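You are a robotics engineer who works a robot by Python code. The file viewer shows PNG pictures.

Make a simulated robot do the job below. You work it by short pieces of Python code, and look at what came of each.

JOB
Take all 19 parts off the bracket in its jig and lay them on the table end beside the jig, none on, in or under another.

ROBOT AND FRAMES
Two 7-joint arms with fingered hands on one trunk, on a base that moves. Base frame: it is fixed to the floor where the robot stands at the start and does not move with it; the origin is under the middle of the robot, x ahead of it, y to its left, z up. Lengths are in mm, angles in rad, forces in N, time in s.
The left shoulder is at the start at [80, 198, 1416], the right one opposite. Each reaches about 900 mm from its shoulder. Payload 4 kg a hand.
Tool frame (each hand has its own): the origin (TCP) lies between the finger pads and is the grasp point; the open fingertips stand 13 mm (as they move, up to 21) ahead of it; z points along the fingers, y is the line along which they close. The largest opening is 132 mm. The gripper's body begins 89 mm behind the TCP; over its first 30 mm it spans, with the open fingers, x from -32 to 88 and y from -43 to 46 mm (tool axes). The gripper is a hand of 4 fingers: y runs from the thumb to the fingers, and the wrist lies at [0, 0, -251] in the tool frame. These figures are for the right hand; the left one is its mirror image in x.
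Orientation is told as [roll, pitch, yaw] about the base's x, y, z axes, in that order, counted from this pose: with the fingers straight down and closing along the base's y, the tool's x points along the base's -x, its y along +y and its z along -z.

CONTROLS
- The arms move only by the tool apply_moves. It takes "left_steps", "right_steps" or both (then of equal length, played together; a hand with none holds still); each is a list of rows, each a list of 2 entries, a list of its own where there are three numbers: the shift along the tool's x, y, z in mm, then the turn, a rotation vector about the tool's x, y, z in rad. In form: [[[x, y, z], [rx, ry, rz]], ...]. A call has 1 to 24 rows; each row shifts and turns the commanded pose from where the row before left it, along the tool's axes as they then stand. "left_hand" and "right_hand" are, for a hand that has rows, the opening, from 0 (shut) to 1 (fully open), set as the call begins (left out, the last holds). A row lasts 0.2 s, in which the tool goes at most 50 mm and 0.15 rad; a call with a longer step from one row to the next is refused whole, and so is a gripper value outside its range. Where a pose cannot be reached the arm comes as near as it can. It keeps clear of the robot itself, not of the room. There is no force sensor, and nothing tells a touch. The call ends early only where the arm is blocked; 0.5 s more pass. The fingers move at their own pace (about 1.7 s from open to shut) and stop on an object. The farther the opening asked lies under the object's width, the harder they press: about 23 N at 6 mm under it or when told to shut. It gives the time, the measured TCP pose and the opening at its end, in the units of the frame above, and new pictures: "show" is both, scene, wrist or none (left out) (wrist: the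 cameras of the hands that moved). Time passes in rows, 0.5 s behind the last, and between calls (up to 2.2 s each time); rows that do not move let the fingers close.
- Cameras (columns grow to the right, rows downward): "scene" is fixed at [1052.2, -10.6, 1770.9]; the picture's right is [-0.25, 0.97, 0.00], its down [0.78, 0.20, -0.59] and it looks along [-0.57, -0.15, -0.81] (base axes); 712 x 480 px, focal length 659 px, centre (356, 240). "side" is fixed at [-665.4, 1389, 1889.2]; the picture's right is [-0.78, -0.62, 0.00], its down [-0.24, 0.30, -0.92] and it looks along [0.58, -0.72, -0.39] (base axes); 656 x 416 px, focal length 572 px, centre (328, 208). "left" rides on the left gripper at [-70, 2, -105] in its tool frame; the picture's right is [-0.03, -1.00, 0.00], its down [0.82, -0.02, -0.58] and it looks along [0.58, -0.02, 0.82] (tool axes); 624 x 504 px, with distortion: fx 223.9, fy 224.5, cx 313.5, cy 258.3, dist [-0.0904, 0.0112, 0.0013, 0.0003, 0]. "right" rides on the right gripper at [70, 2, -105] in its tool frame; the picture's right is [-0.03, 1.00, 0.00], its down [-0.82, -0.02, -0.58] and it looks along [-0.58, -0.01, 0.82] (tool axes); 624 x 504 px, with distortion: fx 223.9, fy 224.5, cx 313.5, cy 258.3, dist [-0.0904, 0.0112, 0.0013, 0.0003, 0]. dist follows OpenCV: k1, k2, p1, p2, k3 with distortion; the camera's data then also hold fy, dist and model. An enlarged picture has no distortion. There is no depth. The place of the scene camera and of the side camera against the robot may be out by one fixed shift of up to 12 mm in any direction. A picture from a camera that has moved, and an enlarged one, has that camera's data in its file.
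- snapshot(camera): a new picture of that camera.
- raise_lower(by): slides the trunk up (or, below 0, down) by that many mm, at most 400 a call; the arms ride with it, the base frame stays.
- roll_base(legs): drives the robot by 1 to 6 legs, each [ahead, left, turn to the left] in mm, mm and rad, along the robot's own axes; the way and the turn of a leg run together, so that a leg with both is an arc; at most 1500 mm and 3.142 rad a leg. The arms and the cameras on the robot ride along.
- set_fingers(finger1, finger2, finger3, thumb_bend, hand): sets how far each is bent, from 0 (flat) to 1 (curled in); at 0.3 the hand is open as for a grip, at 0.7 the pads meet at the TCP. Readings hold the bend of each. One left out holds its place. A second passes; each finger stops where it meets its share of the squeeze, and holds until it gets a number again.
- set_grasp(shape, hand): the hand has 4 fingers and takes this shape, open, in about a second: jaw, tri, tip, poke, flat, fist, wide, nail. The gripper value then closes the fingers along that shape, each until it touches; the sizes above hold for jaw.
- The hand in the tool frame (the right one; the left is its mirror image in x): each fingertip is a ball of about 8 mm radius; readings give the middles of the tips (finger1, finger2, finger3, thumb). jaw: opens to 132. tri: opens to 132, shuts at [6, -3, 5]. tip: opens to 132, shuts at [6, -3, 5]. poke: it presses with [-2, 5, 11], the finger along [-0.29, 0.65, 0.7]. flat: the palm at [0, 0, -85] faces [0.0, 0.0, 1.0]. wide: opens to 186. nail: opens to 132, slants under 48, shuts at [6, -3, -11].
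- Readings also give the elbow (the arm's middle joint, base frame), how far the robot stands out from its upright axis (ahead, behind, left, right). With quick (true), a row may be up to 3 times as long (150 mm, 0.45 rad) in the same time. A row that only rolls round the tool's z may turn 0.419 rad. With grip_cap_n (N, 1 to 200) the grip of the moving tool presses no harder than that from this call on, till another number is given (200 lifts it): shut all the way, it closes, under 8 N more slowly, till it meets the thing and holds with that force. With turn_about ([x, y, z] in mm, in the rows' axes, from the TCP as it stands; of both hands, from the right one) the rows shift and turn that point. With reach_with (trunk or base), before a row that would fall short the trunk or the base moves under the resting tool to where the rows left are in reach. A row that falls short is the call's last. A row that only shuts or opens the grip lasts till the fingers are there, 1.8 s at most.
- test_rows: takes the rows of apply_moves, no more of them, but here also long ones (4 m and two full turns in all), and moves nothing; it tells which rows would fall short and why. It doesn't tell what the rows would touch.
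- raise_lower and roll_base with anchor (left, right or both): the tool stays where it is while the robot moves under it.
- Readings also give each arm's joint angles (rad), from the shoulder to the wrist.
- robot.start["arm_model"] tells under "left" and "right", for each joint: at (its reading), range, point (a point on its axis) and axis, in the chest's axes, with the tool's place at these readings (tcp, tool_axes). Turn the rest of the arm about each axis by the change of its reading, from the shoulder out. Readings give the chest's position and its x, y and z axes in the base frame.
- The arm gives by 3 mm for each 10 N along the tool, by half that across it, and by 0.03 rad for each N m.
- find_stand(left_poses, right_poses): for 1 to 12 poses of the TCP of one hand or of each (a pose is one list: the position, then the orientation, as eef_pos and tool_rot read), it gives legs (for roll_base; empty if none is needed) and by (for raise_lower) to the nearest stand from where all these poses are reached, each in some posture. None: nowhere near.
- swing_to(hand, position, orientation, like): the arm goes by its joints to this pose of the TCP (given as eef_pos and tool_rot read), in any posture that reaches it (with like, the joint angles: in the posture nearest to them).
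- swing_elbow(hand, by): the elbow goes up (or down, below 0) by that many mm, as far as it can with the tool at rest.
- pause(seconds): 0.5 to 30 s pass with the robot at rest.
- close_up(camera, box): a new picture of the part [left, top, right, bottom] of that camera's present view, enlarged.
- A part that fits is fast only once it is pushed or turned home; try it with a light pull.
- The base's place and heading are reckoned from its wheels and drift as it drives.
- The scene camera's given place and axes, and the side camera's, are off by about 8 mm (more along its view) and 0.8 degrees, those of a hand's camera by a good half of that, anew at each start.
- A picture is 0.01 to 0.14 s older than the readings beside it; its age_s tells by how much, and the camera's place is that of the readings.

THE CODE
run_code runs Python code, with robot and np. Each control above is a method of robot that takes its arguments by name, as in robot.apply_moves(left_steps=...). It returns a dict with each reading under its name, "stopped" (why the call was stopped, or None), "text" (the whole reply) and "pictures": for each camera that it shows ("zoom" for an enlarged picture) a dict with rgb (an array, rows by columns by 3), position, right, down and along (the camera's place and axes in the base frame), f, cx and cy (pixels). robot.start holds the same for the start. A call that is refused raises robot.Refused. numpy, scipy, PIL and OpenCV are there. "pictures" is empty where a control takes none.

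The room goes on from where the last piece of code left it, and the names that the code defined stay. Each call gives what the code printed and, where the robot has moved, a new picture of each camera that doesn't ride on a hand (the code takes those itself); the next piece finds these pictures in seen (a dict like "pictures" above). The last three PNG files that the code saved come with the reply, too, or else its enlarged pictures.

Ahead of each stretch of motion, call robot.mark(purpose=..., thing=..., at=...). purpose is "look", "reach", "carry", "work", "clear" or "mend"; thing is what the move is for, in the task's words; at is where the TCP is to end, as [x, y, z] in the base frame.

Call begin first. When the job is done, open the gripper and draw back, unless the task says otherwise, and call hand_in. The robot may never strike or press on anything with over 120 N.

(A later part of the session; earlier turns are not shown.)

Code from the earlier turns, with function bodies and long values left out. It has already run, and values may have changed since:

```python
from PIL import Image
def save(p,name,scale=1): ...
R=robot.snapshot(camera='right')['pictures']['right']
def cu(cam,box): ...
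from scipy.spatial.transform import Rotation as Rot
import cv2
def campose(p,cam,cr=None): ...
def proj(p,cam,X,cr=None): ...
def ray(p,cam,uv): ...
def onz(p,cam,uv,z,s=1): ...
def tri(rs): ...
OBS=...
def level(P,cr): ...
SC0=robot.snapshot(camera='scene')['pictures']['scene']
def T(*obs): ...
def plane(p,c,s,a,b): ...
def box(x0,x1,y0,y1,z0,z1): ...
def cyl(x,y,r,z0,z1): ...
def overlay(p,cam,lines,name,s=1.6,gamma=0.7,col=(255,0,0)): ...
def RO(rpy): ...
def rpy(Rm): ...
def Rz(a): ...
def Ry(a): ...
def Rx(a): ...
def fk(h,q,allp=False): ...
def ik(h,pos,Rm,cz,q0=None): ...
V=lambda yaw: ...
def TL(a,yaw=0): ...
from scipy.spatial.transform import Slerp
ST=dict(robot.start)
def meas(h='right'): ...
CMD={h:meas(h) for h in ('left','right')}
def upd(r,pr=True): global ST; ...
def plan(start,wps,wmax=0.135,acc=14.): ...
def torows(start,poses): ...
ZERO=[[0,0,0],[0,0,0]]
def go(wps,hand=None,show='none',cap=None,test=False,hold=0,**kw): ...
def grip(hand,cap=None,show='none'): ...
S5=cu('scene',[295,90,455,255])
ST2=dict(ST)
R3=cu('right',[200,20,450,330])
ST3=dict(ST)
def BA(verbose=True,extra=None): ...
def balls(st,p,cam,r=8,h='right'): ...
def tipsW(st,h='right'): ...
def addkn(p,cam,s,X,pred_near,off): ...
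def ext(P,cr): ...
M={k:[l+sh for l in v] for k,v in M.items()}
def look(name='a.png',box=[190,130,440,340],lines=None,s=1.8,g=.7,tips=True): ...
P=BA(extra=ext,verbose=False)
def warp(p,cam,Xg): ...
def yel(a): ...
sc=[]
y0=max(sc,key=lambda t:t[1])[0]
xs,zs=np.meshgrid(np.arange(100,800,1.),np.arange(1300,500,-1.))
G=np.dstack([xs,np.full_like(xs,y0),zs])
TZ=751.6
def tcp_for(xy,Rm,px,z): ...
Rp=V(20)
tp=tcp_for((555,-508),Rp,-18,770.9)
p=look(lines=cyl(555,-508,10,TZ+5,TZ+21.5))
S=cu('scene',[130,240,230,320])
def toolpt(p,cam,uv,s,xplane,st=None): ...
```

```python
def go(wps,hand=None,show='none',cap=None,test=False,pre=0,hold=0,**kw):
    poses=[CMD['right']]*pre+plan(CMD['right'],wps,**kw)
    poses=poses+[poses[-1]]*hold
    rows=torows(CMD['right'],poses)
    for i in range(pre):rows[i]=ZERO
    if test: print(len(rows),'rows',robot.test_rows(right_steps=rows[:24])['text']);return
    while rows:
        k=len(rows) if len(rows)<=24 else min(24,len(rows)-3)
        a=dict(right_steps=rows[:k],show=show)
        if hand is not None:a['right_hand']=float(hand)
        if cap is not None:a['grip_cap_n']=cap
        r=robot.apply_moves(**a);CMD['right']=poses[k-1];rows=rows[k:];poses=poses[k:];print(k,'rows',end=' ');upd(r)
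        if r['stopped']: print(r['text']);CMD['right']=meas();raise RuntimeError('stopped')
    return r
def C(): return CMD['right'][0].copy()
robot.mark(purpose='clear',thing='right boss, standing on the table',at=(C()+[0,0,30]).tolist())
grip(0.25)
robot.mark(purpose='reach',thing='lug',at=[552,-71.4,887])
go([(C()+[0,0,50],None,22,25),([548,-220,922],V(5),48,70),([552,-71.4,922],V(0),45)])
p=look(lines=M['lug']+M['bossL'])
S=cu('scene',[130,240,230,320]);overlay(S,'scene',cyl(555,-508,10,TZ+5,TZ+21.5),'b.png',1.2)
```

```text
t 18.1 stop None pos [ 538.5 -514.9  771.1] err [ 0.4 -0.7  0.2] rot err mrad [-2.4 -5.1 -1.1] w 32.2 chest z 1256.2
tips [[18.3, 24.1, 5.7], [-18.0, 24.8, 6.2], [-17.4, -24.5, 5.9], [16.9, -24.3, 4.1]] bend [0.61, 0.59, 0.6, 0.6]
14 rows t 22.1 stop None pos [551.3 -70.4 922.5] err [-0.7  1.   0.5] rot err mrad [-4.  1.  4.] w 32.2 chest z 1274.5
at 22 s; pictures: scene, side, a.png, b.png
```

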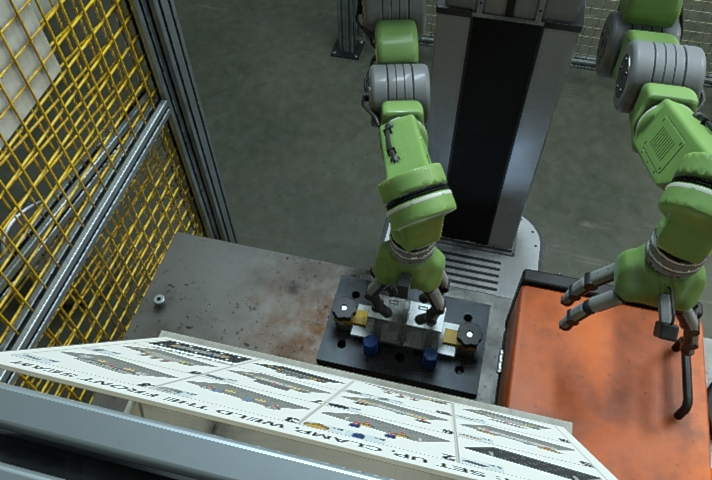

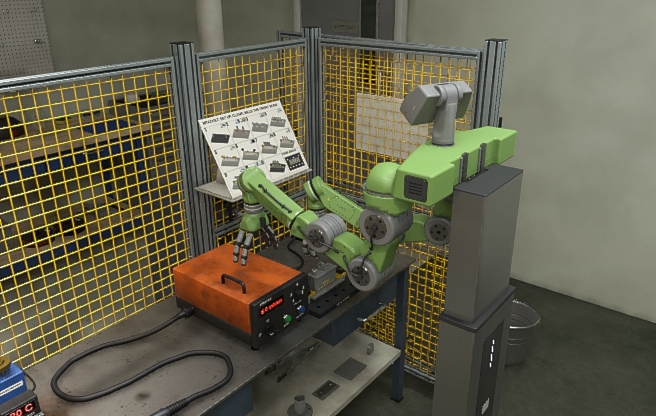

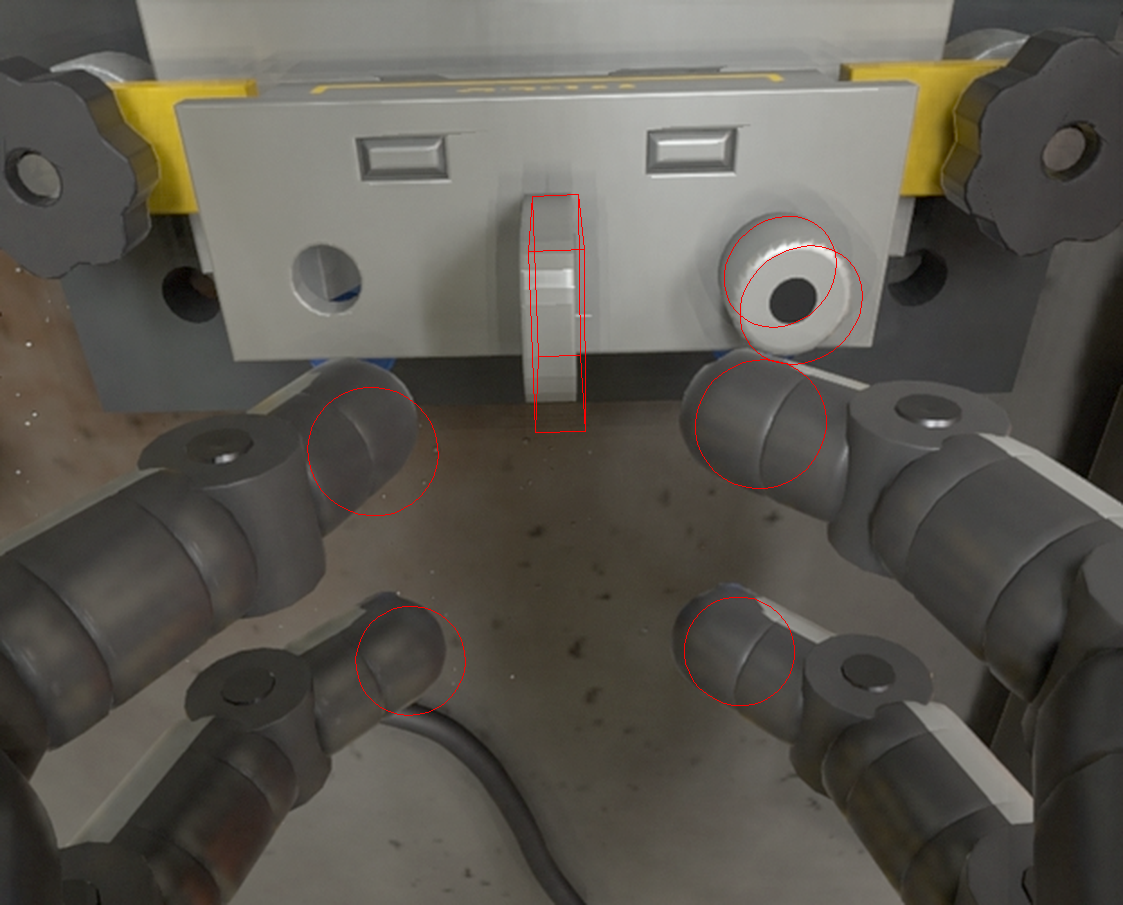

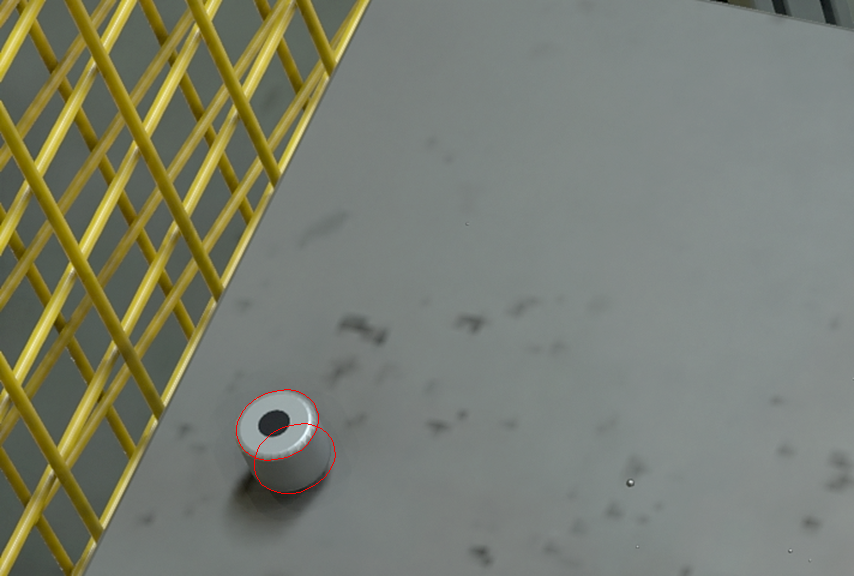

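```python
def look(name='a.png',box=[190,130,440,340],lines=None,s=1.6,g=.7,tips=True):
    r=robot.close_up(camera='right',box=box);p=r['pictures']['zoom']
    if 'right_eef_pos' in r: upd(r)
    overlay(p,'right',(lines or [])+(balls(ST,p,'right') if tips else []),name,s,g);return p
r=robot.close_up(camera='right',box=[190,130,440,340]);print(r.keys())
go([([552,-71.4,886],None,14)],hand=0.15)
grip(0.0)
robot.mark(purpose='work',thing='pull the lug out of its slot',at=[552,-71.4,906])
go([([552,-71.4,906],None,5)])
print(ST['right_fingertips'])
p=look(lines=M['top'])
save(cu('side',[300,240,345,290]),'b.png',1.6)
```

```text
dict_keys(['stopped', 'text', '2.27 times; it has an f, cx and cy of its own', 'pictures'])
3 rows t 23.2 stop None pos [550.4 -71.5 886.6] err [-1.6 -0.1  0.6] rot err mrad [-4.  1.  2.] w 20.6 chest z 1274.6
t 24.5 stop None pos [550.7 -71.4 886.6] err [-1.3  0.   0.6] rot err mrad [-4.  1.  4.] w 3.3 chest z 1274.5
tips [[17.1, 8.1, 4.2], [-17.8, 4.4, 3.7], [-17.9, -4.6, 4.6], [17.5, -8.9, 4.2]] bend [0.7, 0.72, 0.72, 0.68]
4 rows t 25.7 stop None pos [551.4 -71.3 907.1] err [-0.6  0.1  1.1] rot err mrad [-4. -1.  2.] w 3.3 chest z 1274.5
[[17.9, 9.7, 4.2], [-17.8, 4.4, 3.7], [-17.9, -4.6, 4.6], [17.5, -8.9, 4.2]]
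at 26 s; pictures: scene, side, a.png, b.png
```

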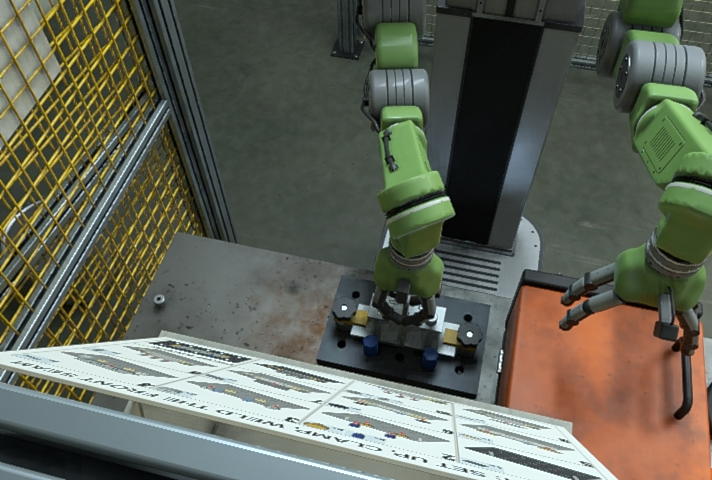

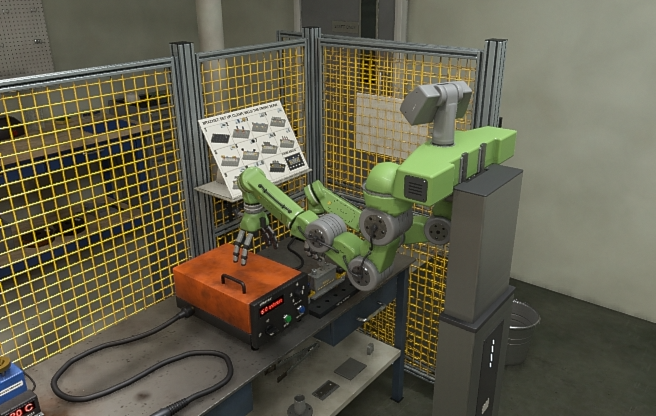

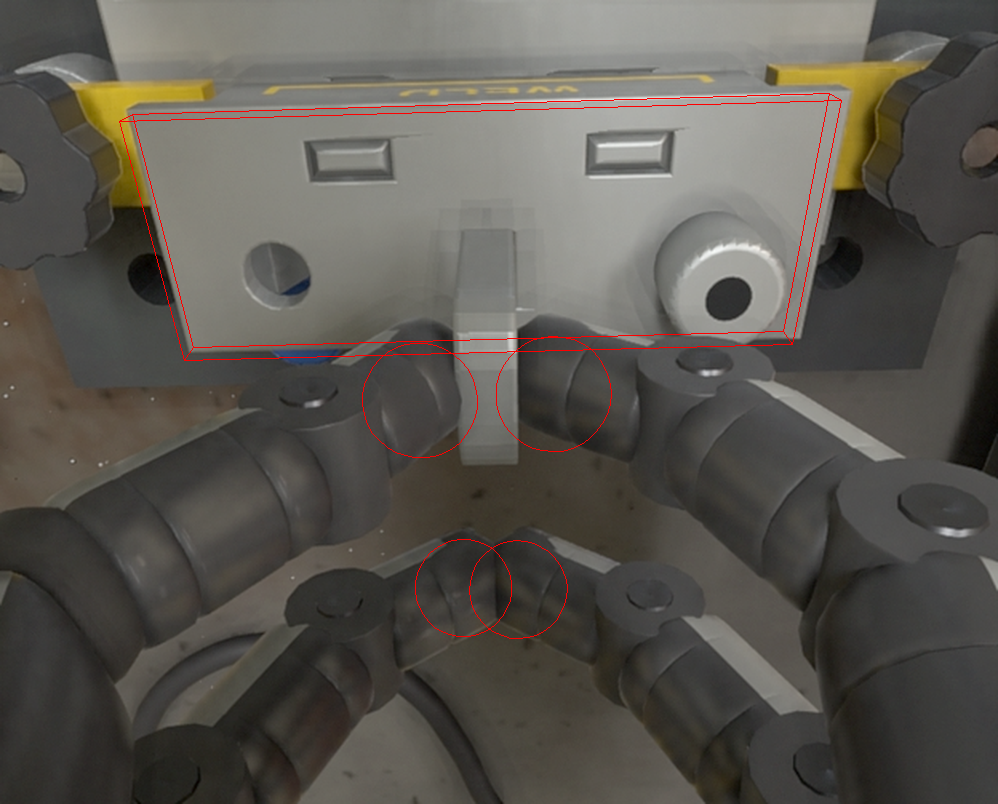

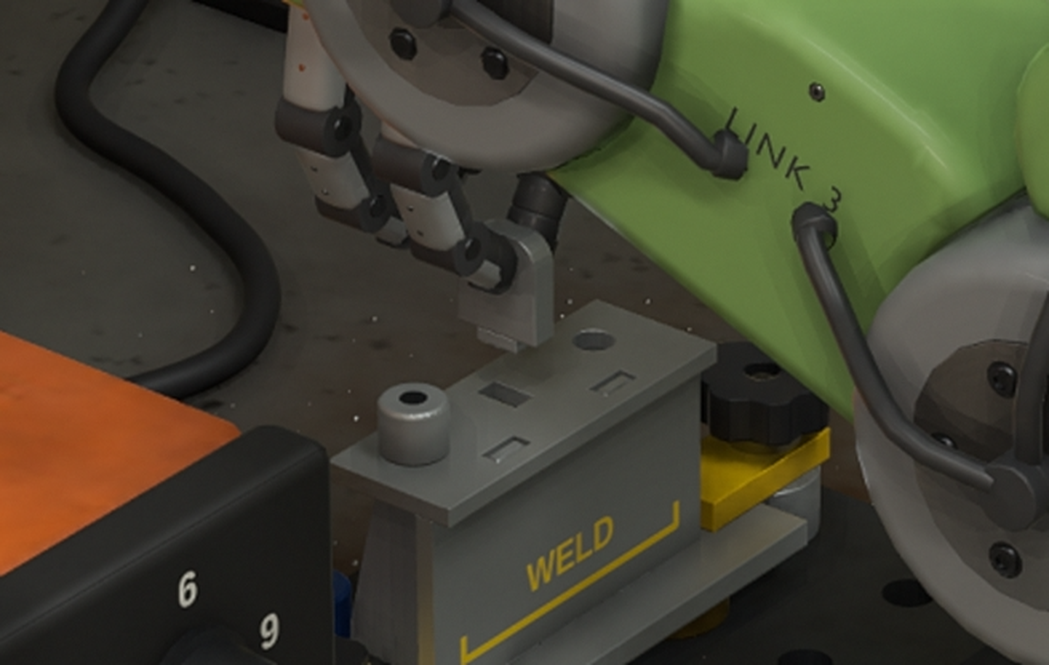

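```python
def laypose(centre,psi,a,Lz,length,thick,px,py=0):
    Rm=TL(a,psi);u=np.array([np.cos(np.radians(psi)),np.sin(np.radians(psi)),0])
    contact=np.array([centre[0],centre[1],TZ])+u*length/2
    return contact-Rm@np.array([px,py+thick/2-0.5,Lz-0.4]),Rm,u
def rect(c,psi,l,w,z=None):
    u=np.array([np.cos(np.radians(psi)),np.sin(np.radians(psi)),0]);v=np.array([-u[1],u[0],0]);c=np.array([c[0],c[1],TZ+6 if z is None else z])
    return [np.array([c+u*l/2*a+v*w/2*b for a,b in [(1,1),(1,-1),(-1,-1),(-1,1),(1,1)]])]
tp,Rp,u=laypose((714,-484),-38,45,34.4,36,8,18);print(tp)
wps=[([575,-200,908],Slerp([0,1],Rot.from_matrix([V(0),Rp]))(.3).as_matrix(),45,60),(tp+[0,0,45]-u*10,Rp,48,35),(tp+[0,0,8],None,25),(tp+[0,0,.3],None,6)]
go(wps,test=True)
robot.mark(purpose='carry',thing='lug to the table end',at=tp.tolist())
go(wps);print(ST['right_joint angles'],ST['right_fingertips'])
p=look(lines=rect((714,-484),-38,36,29,TZ))
```

```text
[ 722.3 -467.6  778.1]
14 rows every row is in reach
right fingertips at the last pose, as now bent (base frame): [[709.0, -480.0, 770.0], [733.0, -453.0, 773.0], [739.0, -457.0, 780.0], [719.0, -488.0, 783.0]]
14 rows t 29.0 stop None pos [ 723.9 -467.9  779.1] err [ 1.6 -0.3  0.7] rot err mrad [-0.4 -0.5  1.4] w 3.3 chest z 1275.0
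[0.311, 0.543, 0.187, 0.726, 2.546, 0.852, 0.312] [[17.9, 9.7, 4.2], [-17.8, 4.4, 3.7], [-17.9, -4.6, 4.6], [17.5, -8.9, 4.2]]
at 29 s; pictures: scene, side, a.png
```

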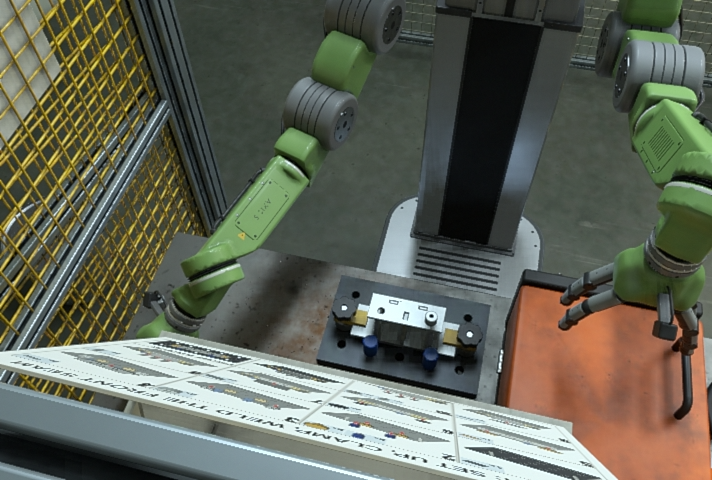

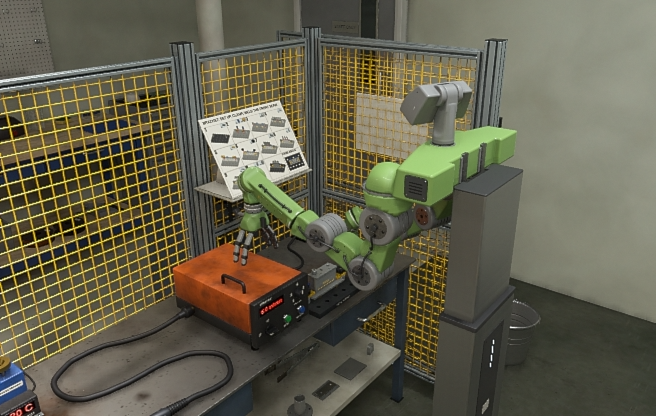

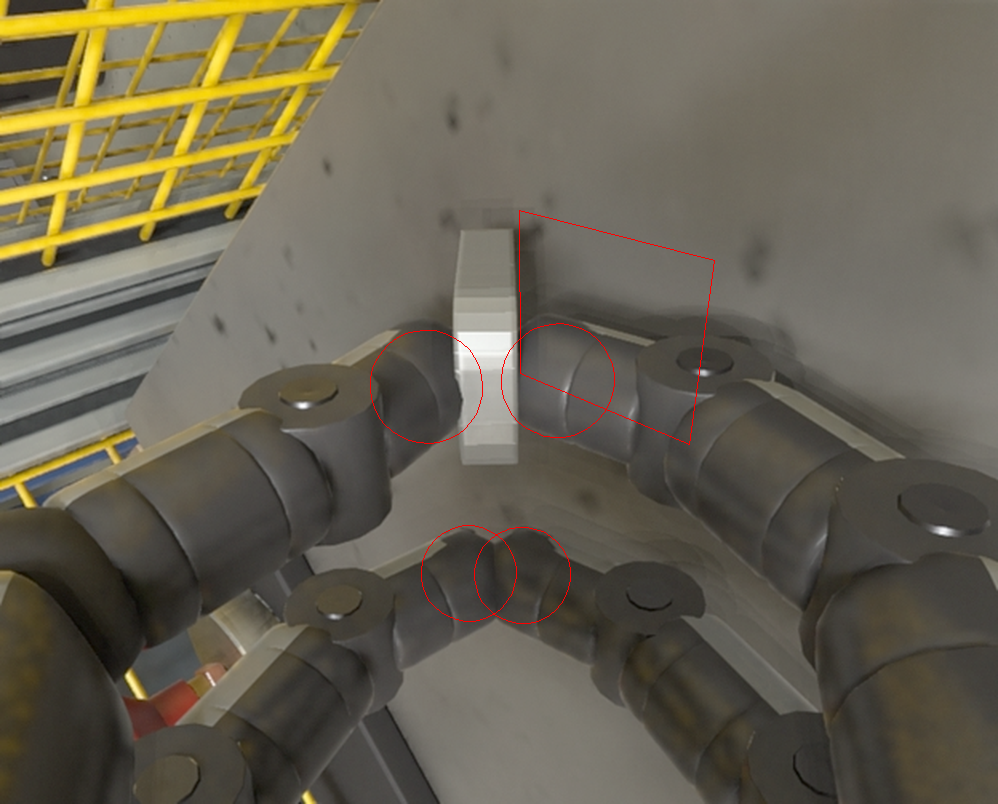

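```python
e=C()-u*45+[0,0,35]
robot.mark(purpose='clear',thing='lug, let down flat on the table',at=e.tolist())
go([(C()-u*22,None,7,8),(e,None,20)],hand=0.125,pre=1)
p=look(box=[150,60,480,330],lines=rect((714,-484),-38,36,29,TZ+8))
```

```text
7 rows t 31.7 stop None pos [ 686.2 -440.1  813.3] err [-0.6 -0.2 -0.1] rot err mrad [-0.4 -0.5  1.4] w 17.9 chest z 1274.9
at 32 s; pictures: scene, side, a.png
```

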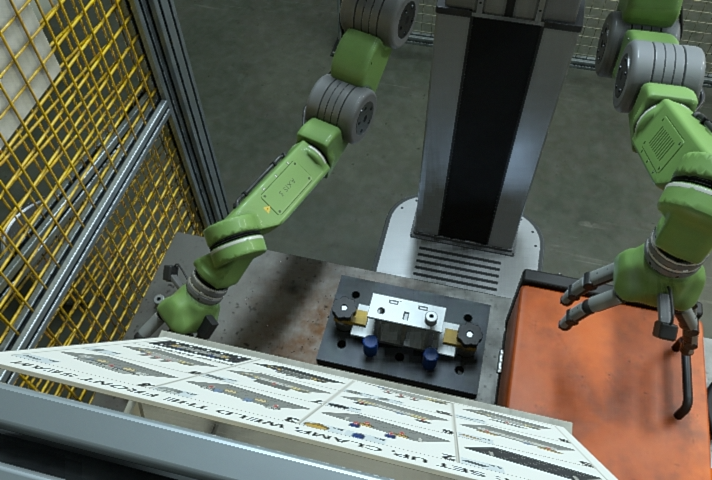

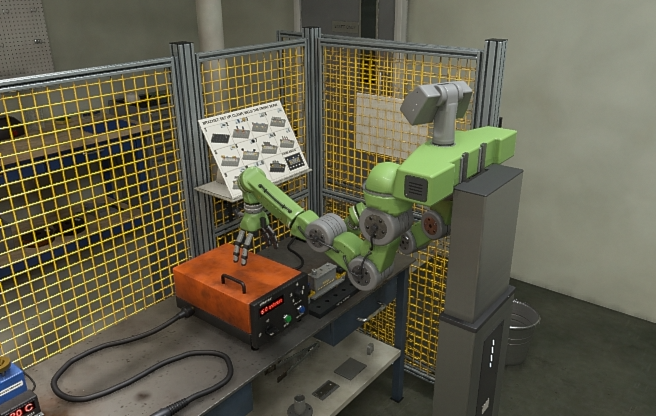

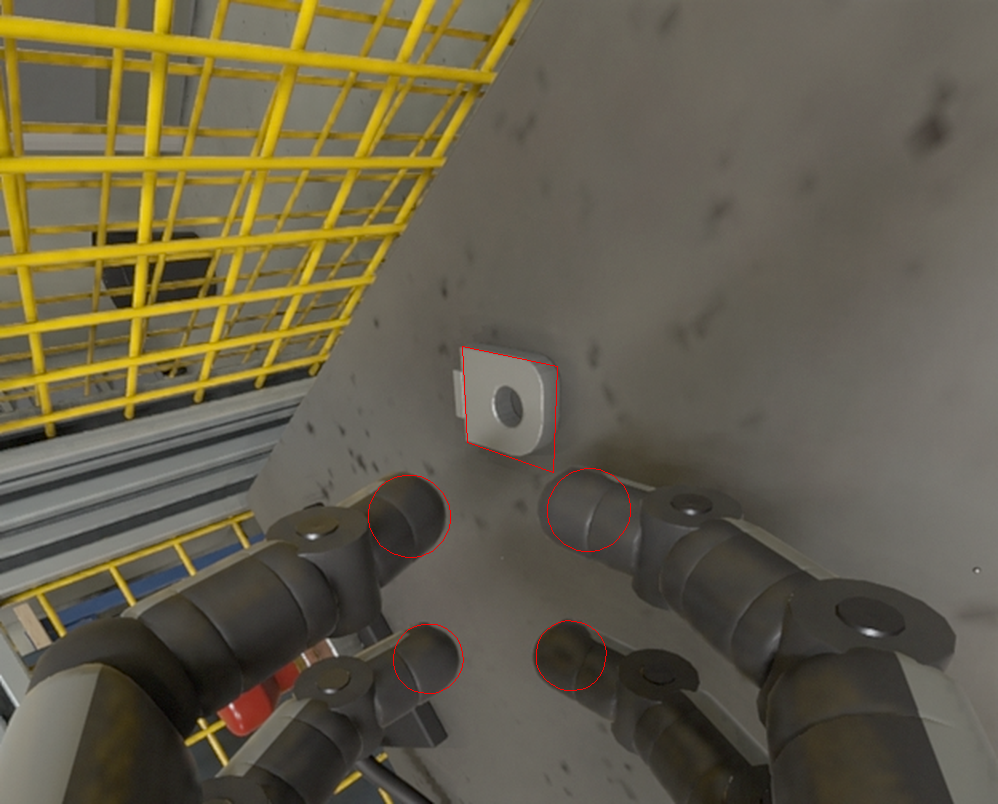

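```python
g=np.array([534.2,-49.4,872.3])
robot.mark(purpose='reach',thing='left boss',at=g.tolist())
go([([570,-200,915],Slerp([0,1],Rot.from_matrix([CMD['right'][1],V(90)]))(.7).as_matrix(),48,70),(g+[0,0,42],V(90),45,25),(g,None,14)],hand=0.28)
look('b.png',lines=M['bossL'],s=1.2)
grip(0.09);zg=meas()[0][2]
robot.mark(purpose='work',thing='pull the left boss out of the top plate',at=(g+[0,0,20]).tolist())
go([(g+[0,0,20],None,6)])
p=look(lines=M['top'],s=1.2)
```

```text
14 rows t 34.9 stop None pos [535.7 -50.3 873.4] err [ 1.5 -0.9  1.1] rot err mrad [-4.  -2.  -1.8] w 37.4 chest z 1268.4
t 36.4 stop None pos [535.4 -50.5 873.4] err [ 1.2 -1.1  1.1] rot err mrad [-3.  -2.  -2.8] w 14.3 chest z 1268.4
tips [[17.4, 2.9, 0.2], [-18.6, 15.4, 5.4], [-17.8, -15.6, 3.2], [17.3, -8.3, 1.7]] bend [0.73, 0.66, 0.66, 0.67]
4 rows t 37.8 stop None pos [533.3 -50.8 892. ] err [-0.9 -1.4 -0.3] rot err mrad [-2.  -2.  -0.8] w 11.6 chest z 1268.4
at 38 s; pictures: scene, side, b.png, a.png
```

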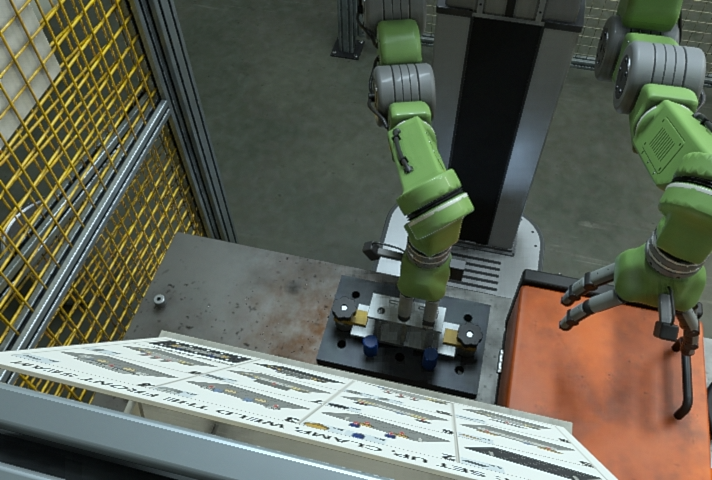

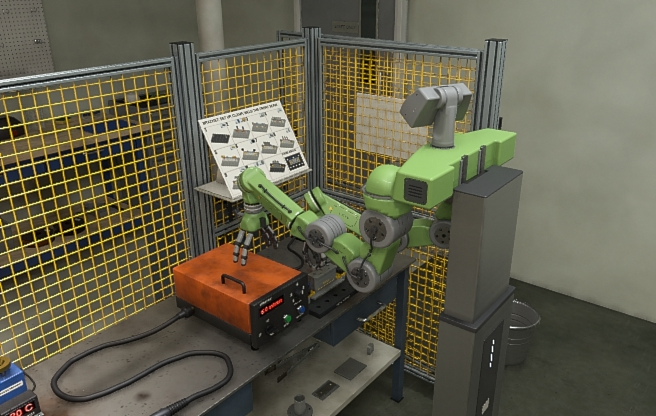

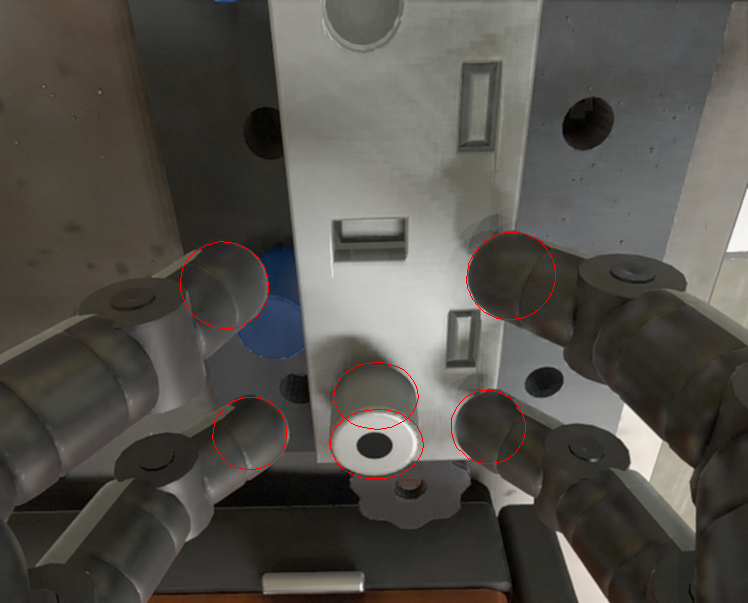

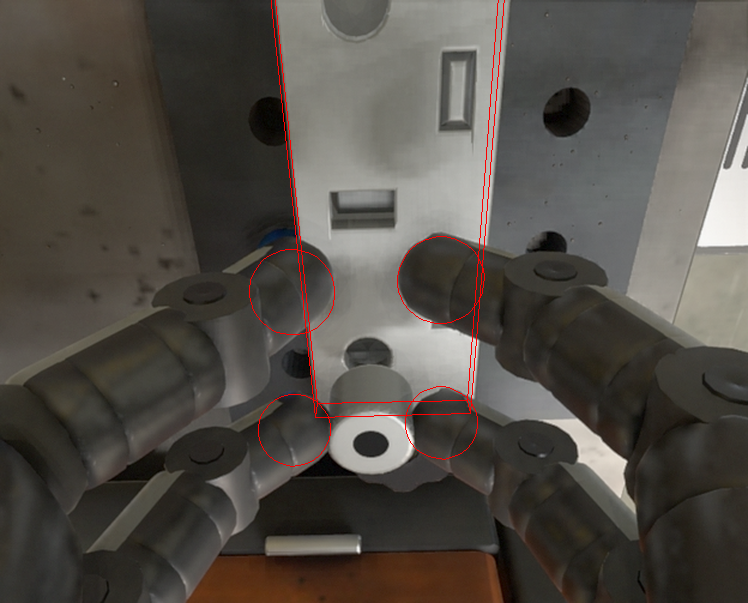

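```python
print(ST['right_fingertips'],zg)
Rp=V(20);tp=tcp_for((516,-511),Rp,-18,TZ+(zg-0.4-852.4)-0.2);print(tp)
robot.mark(purpose='carry',thing='left boss to the table end',at=tp.tolist())
go([([525,-220,897],V(62),45,60),(tp+[0,0,55],Rp,48,30),(tp+[0,0,8],None,25),(tp,None,6)],hand=0.0)
print(ST['right_fingertips'])
p=look(lines=cyl(516,-511,10,TZ+5,TZ+21.5),s=1.2)
S=cu('scene',[120,230,220,310]);overlay(S,'scene',cyl(516,-511,10,TZ+5,TZ+21.5),'b.png',1.2)
```

```text
[[18.4, 14.5, 4.5], [-17.3, 16.0, 5.8], [-18.3, -16.7, 5.8], [16.9, -13.3, 4.3]] 873.4
[ 499.1 -517.2  772. ]
16 rows t 41.9 stop None pos [ 497.9 -517.9  772.9] err [-1.2 -0.7  0.9] rot err mrad [-0.7  1.9 -2.1] w 4.3 chest z 1269.8
[[18.8, 4.2, 3.6], [-17.6, 15.1, 5.1], [-17.9, -14.5, 4.9], [17.9, -4.6, 4.4]]
at 42 s; pictures: scene, side, a.png, b.png
```

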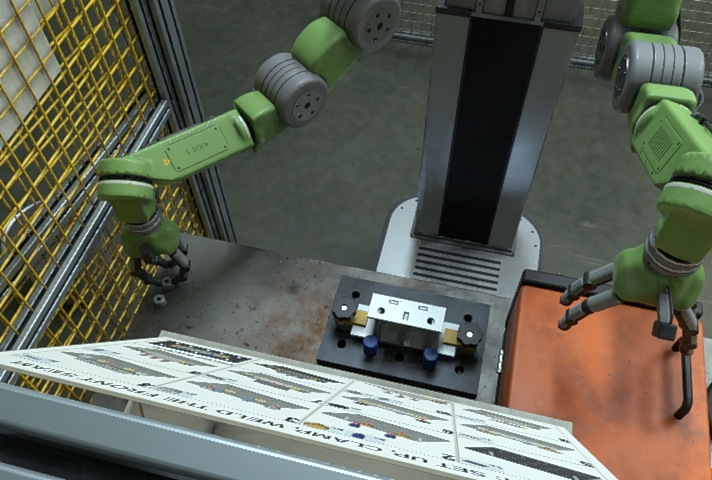

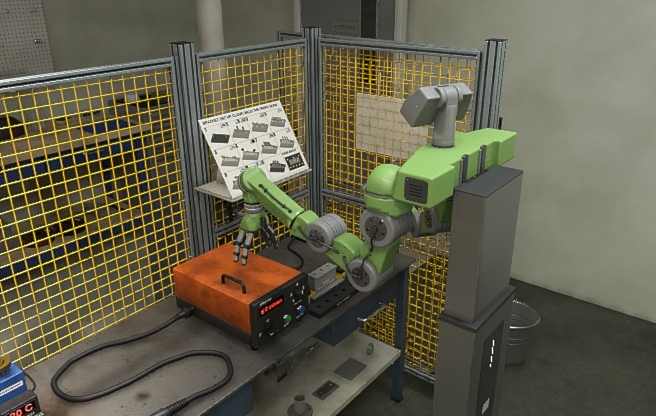

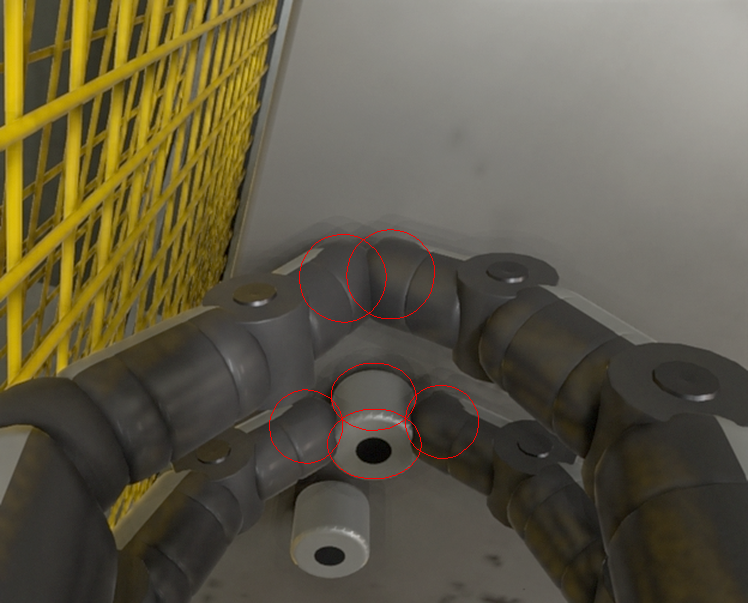

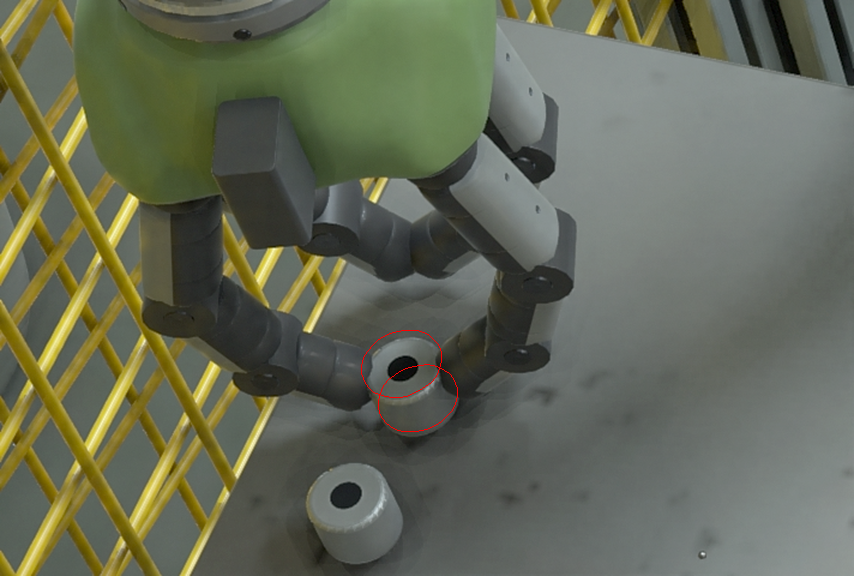

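```python
robot.mark(purpose='clear',thing='left boss, standing on the table',at=(C()+[0,0,45]).tolist())
go([(C()+[0,0,45],None,22)],hand=0.25,pre=1)
g=np.array([527.0,-71.4,860.0])
robot.mark(purpose='reach',thing='top plate',at=g.tolist())
go([([520,-220,900],V(65),48,70),(g+[0,0,40],V(90),45,25),(g,None,14)],hand=0.45)
look('b.png',lines=M['top'],s=1.2)
grip(0.0);zg=meas()[0][2]
robot.mark(purpose='work',thing='lift the top plate off the web',at=(g+[0,0,18]).tolist())
go([(g+[0,0,18],None,5)]);print(ST['right_fingertips'])
p=look(lines=M['top'],s=1.2)
save(cu('side',[298,245,348,295]),'c.png',1.4)
```

```text
4 rows t 43.8 stop None pos [ 500.2 -516.5  818. ] err [1.1 0.7 1. ] rot err mrad [-0.3  0.9  0.9] w 33.7 chest z 1269.8
15 rows t 47.8 stop None pos [527.1 -71.2 861. ] err [0.1 0.2 1. ] rot err mrad [-1.  -3.   3.2] w 59.1 chest z 1281.4
t 49.4 stop None pos [527.5 -70.4 859.8] err [ 0.5  1.  -0.2] rot err mrad [-1.  -3.   5.2] w 39.5 chest z 1281.4
tips [[17.8, 27.3, 5.5], [-17.9, 26.4, 4.4], [-18.2, -26.0, 4.6], [17.4, -26.1, 5.0]] bend [0.59, 0.59, 0.59, 0.58]
4 rows t 50.6 stop None pos [526.4 -70.8 879.1] err [-0.6  0.6  1.1] rot err mrad [-1.  -3.   3.2] w 39.5 chest z 1281.4
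[[17.8, 27.3, 5.5], [-17.9, 26.4, 4.4], [-18.2, -26.0, 4.6], [17.4, -26.1, 5.0]]
at 51 s; pictures: scene, side, b.png, a.png, c.png
```

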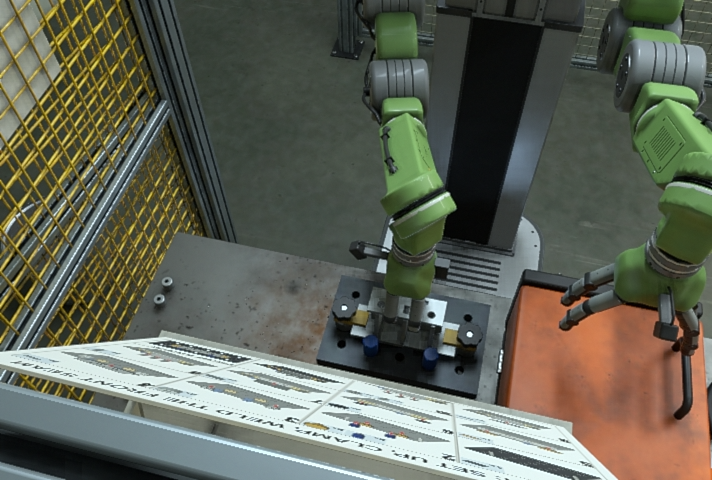

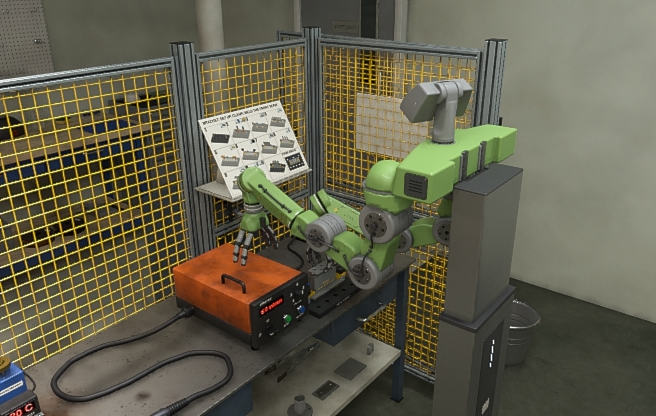

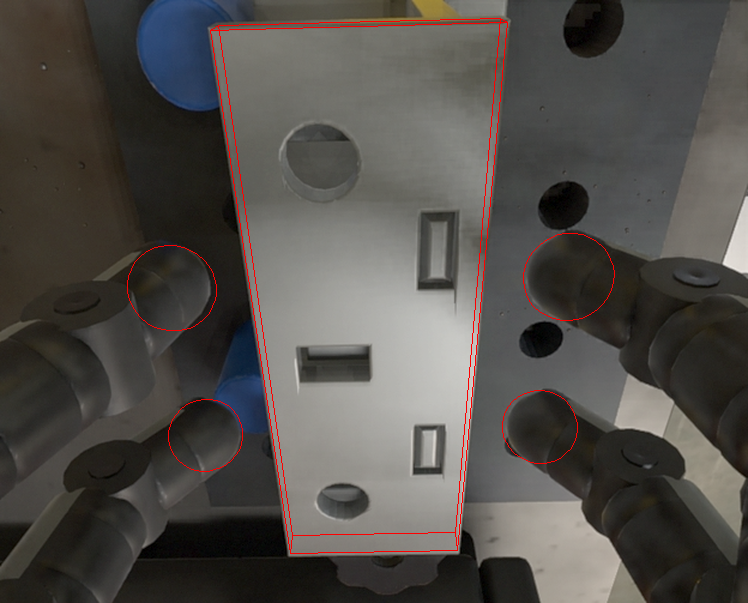

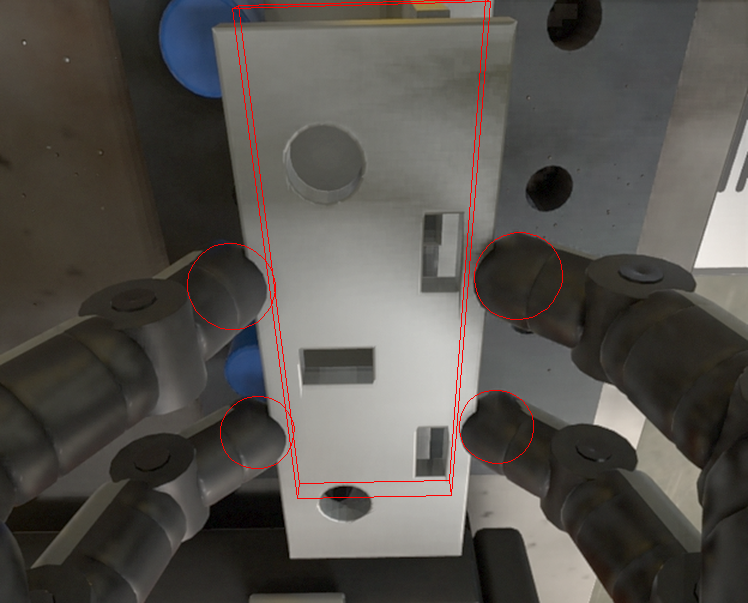

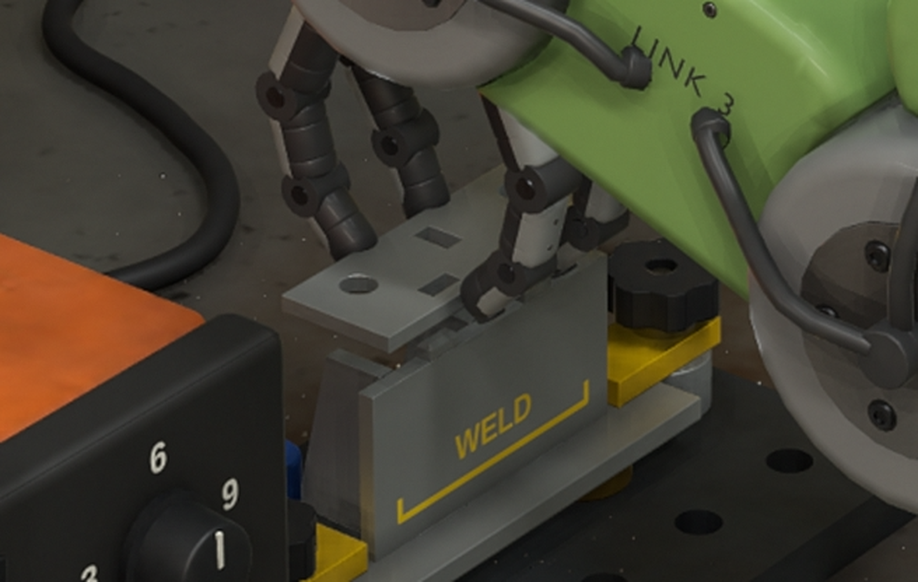

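```python
tp=np.array([612,-292,764.3])
robot.mark(purpose='carry',thing='top plate to the table end',at=tp.tolist())
go([([585,-235,884],None,45,50),(tp+[0,0,40],None,40,25),(tp+[0,0,8],None,22),(tp,None,6)])
robot.mark(purpose='clear',thing='top plate, lying on the table',at=(C()+[0,0,40]).tolist())
go([(C()+[0,0,40],None,20)],hand=0.41,pre=1)
p=look(lines=rect((612,-292),0,44,120),s=1.2,box=[150,60,480,400])
S8=cu('scene',[355,285,460,365]);D7=cu('side',[298,252,348,300])
overlay(S8,'scene',M['web'],'b.png',1.8,gamma=.6);overlay(D7,'side',M['web'],'c.png',1.8)
```

```text
11 rows t 53.7 stop None pos [ 610.7 -290.8  764.1] err [-1.3  1.2 -0.2] rot err mrad [-1.  -3.   3.2] w 39.5 chest z 1272.9
4 rows t 55.8 stop None pos [ 611.1 -291.2  805.7] err [-0.9  0.8  1.4] rot err mrad [-1.  -5.   3.2] w 54.0 chest z 1272.9
at 56 s; pictures: scene, side, a.png, b.png, c.png
```

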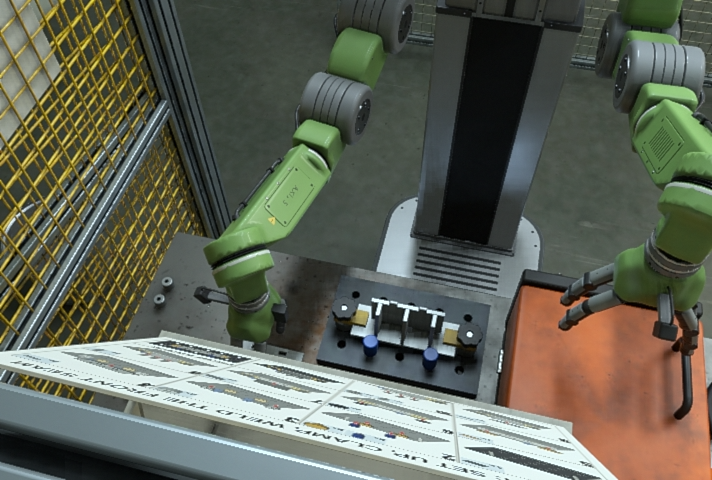

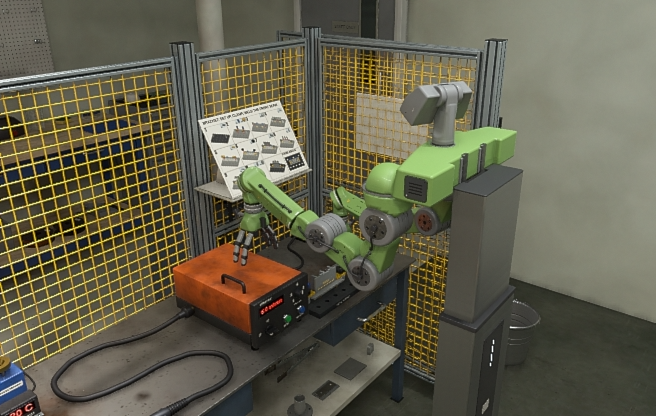

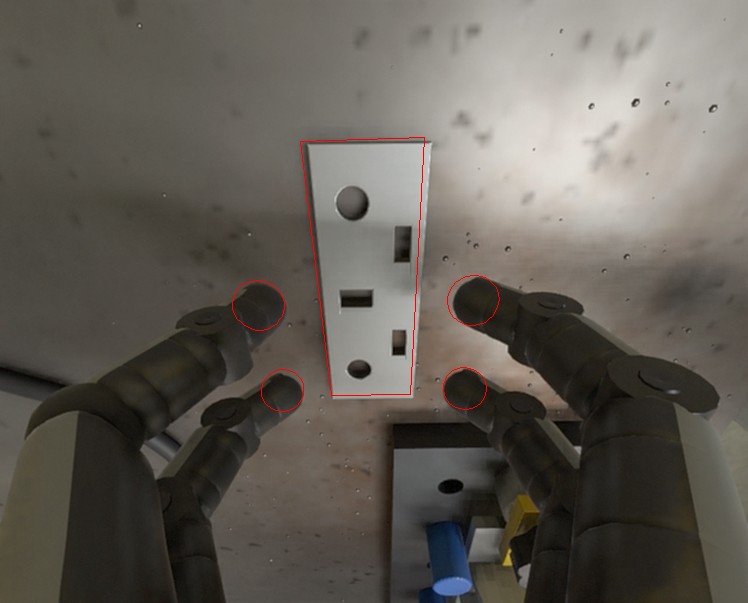

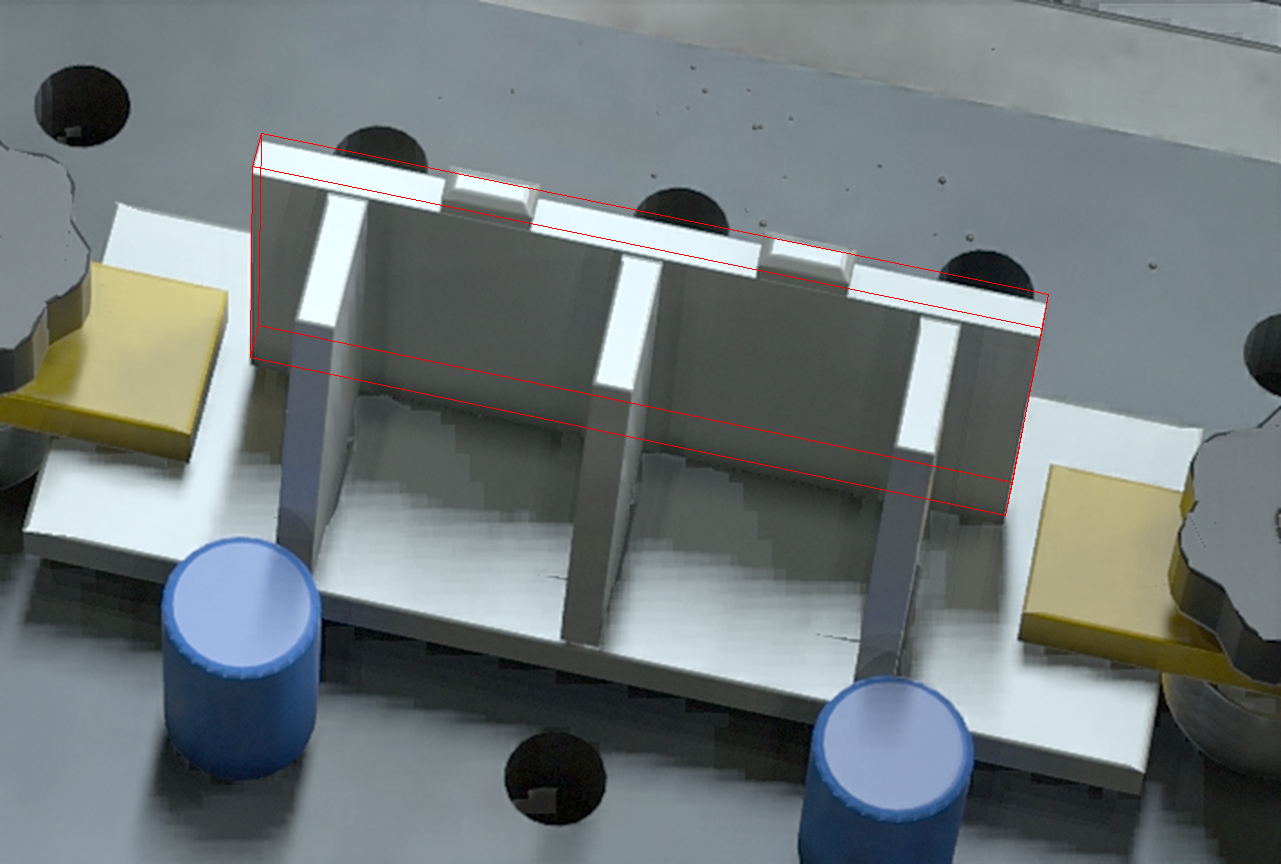

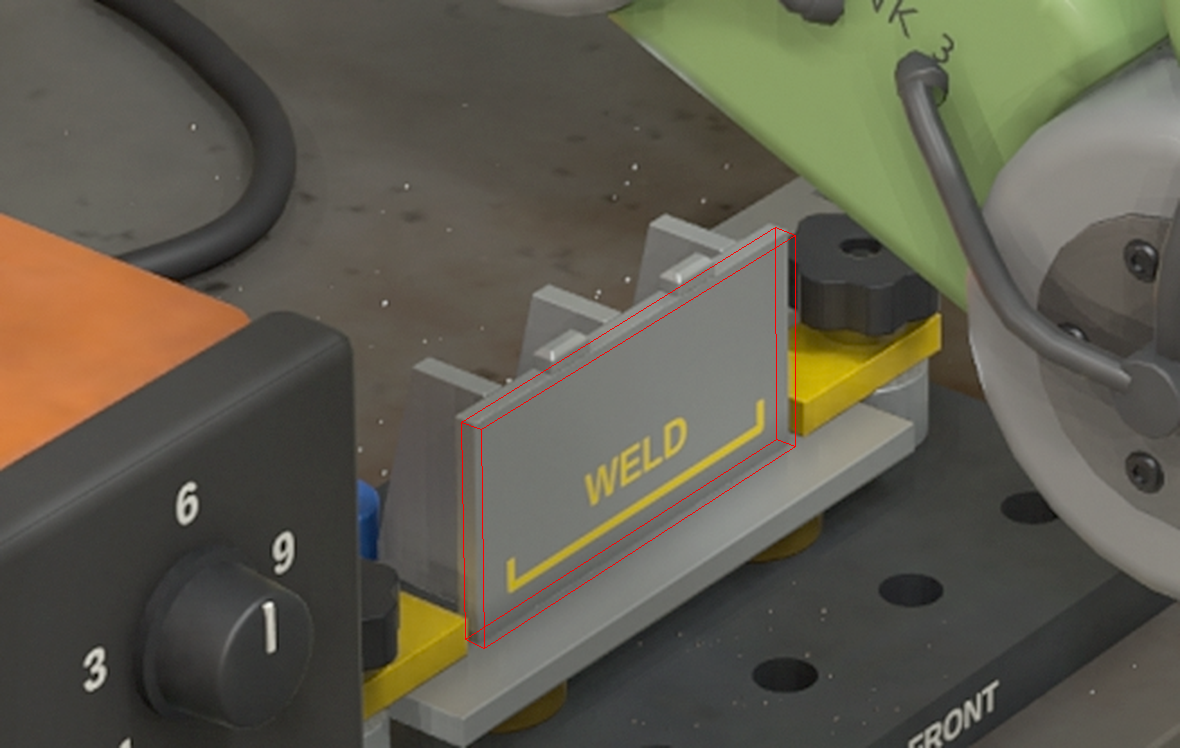

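```python
for n,uv in {'web fr':(262,141),'web br':(254,174),'web bl':(1041,335),'web fl':(1047,302),'r1 a':(329,194),'r1 b':(367,201),'r1 c':(297,319),'r1 d':(335,326),'r2 a':(623,255),'r2 b':(662,262),'r2 c':(594,383),'r2 d':(632,391),'r3 a':(921,316),'r3 b':(960,323),'r3 c':(896,448),'r3 d':(936,455)}.items():
    print(n,onz(S8,'scene',uv,851.2,1.8))
for n,uv in {'r2 foot c':(562,639),'r2 foot d':(601,646),'r2 front':(643,455),'slot':(566,578),'slot2':(633,500),'web foot':(1006,518)}.items():
    print(n,onz(S8,'scene',uv,791.4,1.8))
print(T((S8,'scene',1.8,(936,455)),(D7,'side',1.8,(415,367))),T((S8,'scene',1.8,(632,391)),(D7,'side',1.8,(533,293))),T((S8,'scene',1.8,(1041,335)),(D7,'side',1.8,(458,415))))
print('tabs',T((S8,'scene',1.8,(808,254)),(D7,'side',1.8,(562,340))),T((S8,'scene',1.8,(494,188)),(D7,'side',1.8,(688,262))))
```

```text
web fr [ 511.1 -130.9  851.2]
web br [ 516.9 -130.8  851.2]
web bl [516.8 -11.4 851.2]
web fl [511.1 -11.5 851.2]
r1 a [ 517.7 -119.   851.2]
r1 b [ 517.6 -113.2  851.2]
r1 c [ 539.6 -119.   851.2]
r1 d [ 539.5 -113.2  851.2]
r2 a [517.8 -74.1 851.2]
r2 b [517.6 -68.3 851.2]
r2 c [540.  -74.1 851.2]
r2 d [540.  -68.4 851.2]
r3 a [517.8 -29.2 851.2]
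r3 b [517.6 -23.4 851.2]
r3 c [540.3 -29.  851.2]
r3 d [540.1 -23.1 851.2]
r2 foot c [551.9 -73.9 791.4]
r2 foot d [551.7 -67.9 791.4]
r2 front [518.  -68.  791.4]
slot [541.6 -75.4 791.4]
slot2 [526.  -68.  791.4]
web foot [515.7 -11.3 791.4]
(array([539.6, -23.3, 850.8]), [0.3, 0.3]) (array([539.9, -68.4, 851.1]), [0.0, 0.0]) (array([516.6, -11.7, 851.2]), [0.3, 0.3])
tabs (array([514. , -47.4, 856.3]), [0.2, 0.2]) (array([513.8, -95. , 856.6]), [0.4, 0.4])
at 56 s; pictures: none, as the robot has not moved
```

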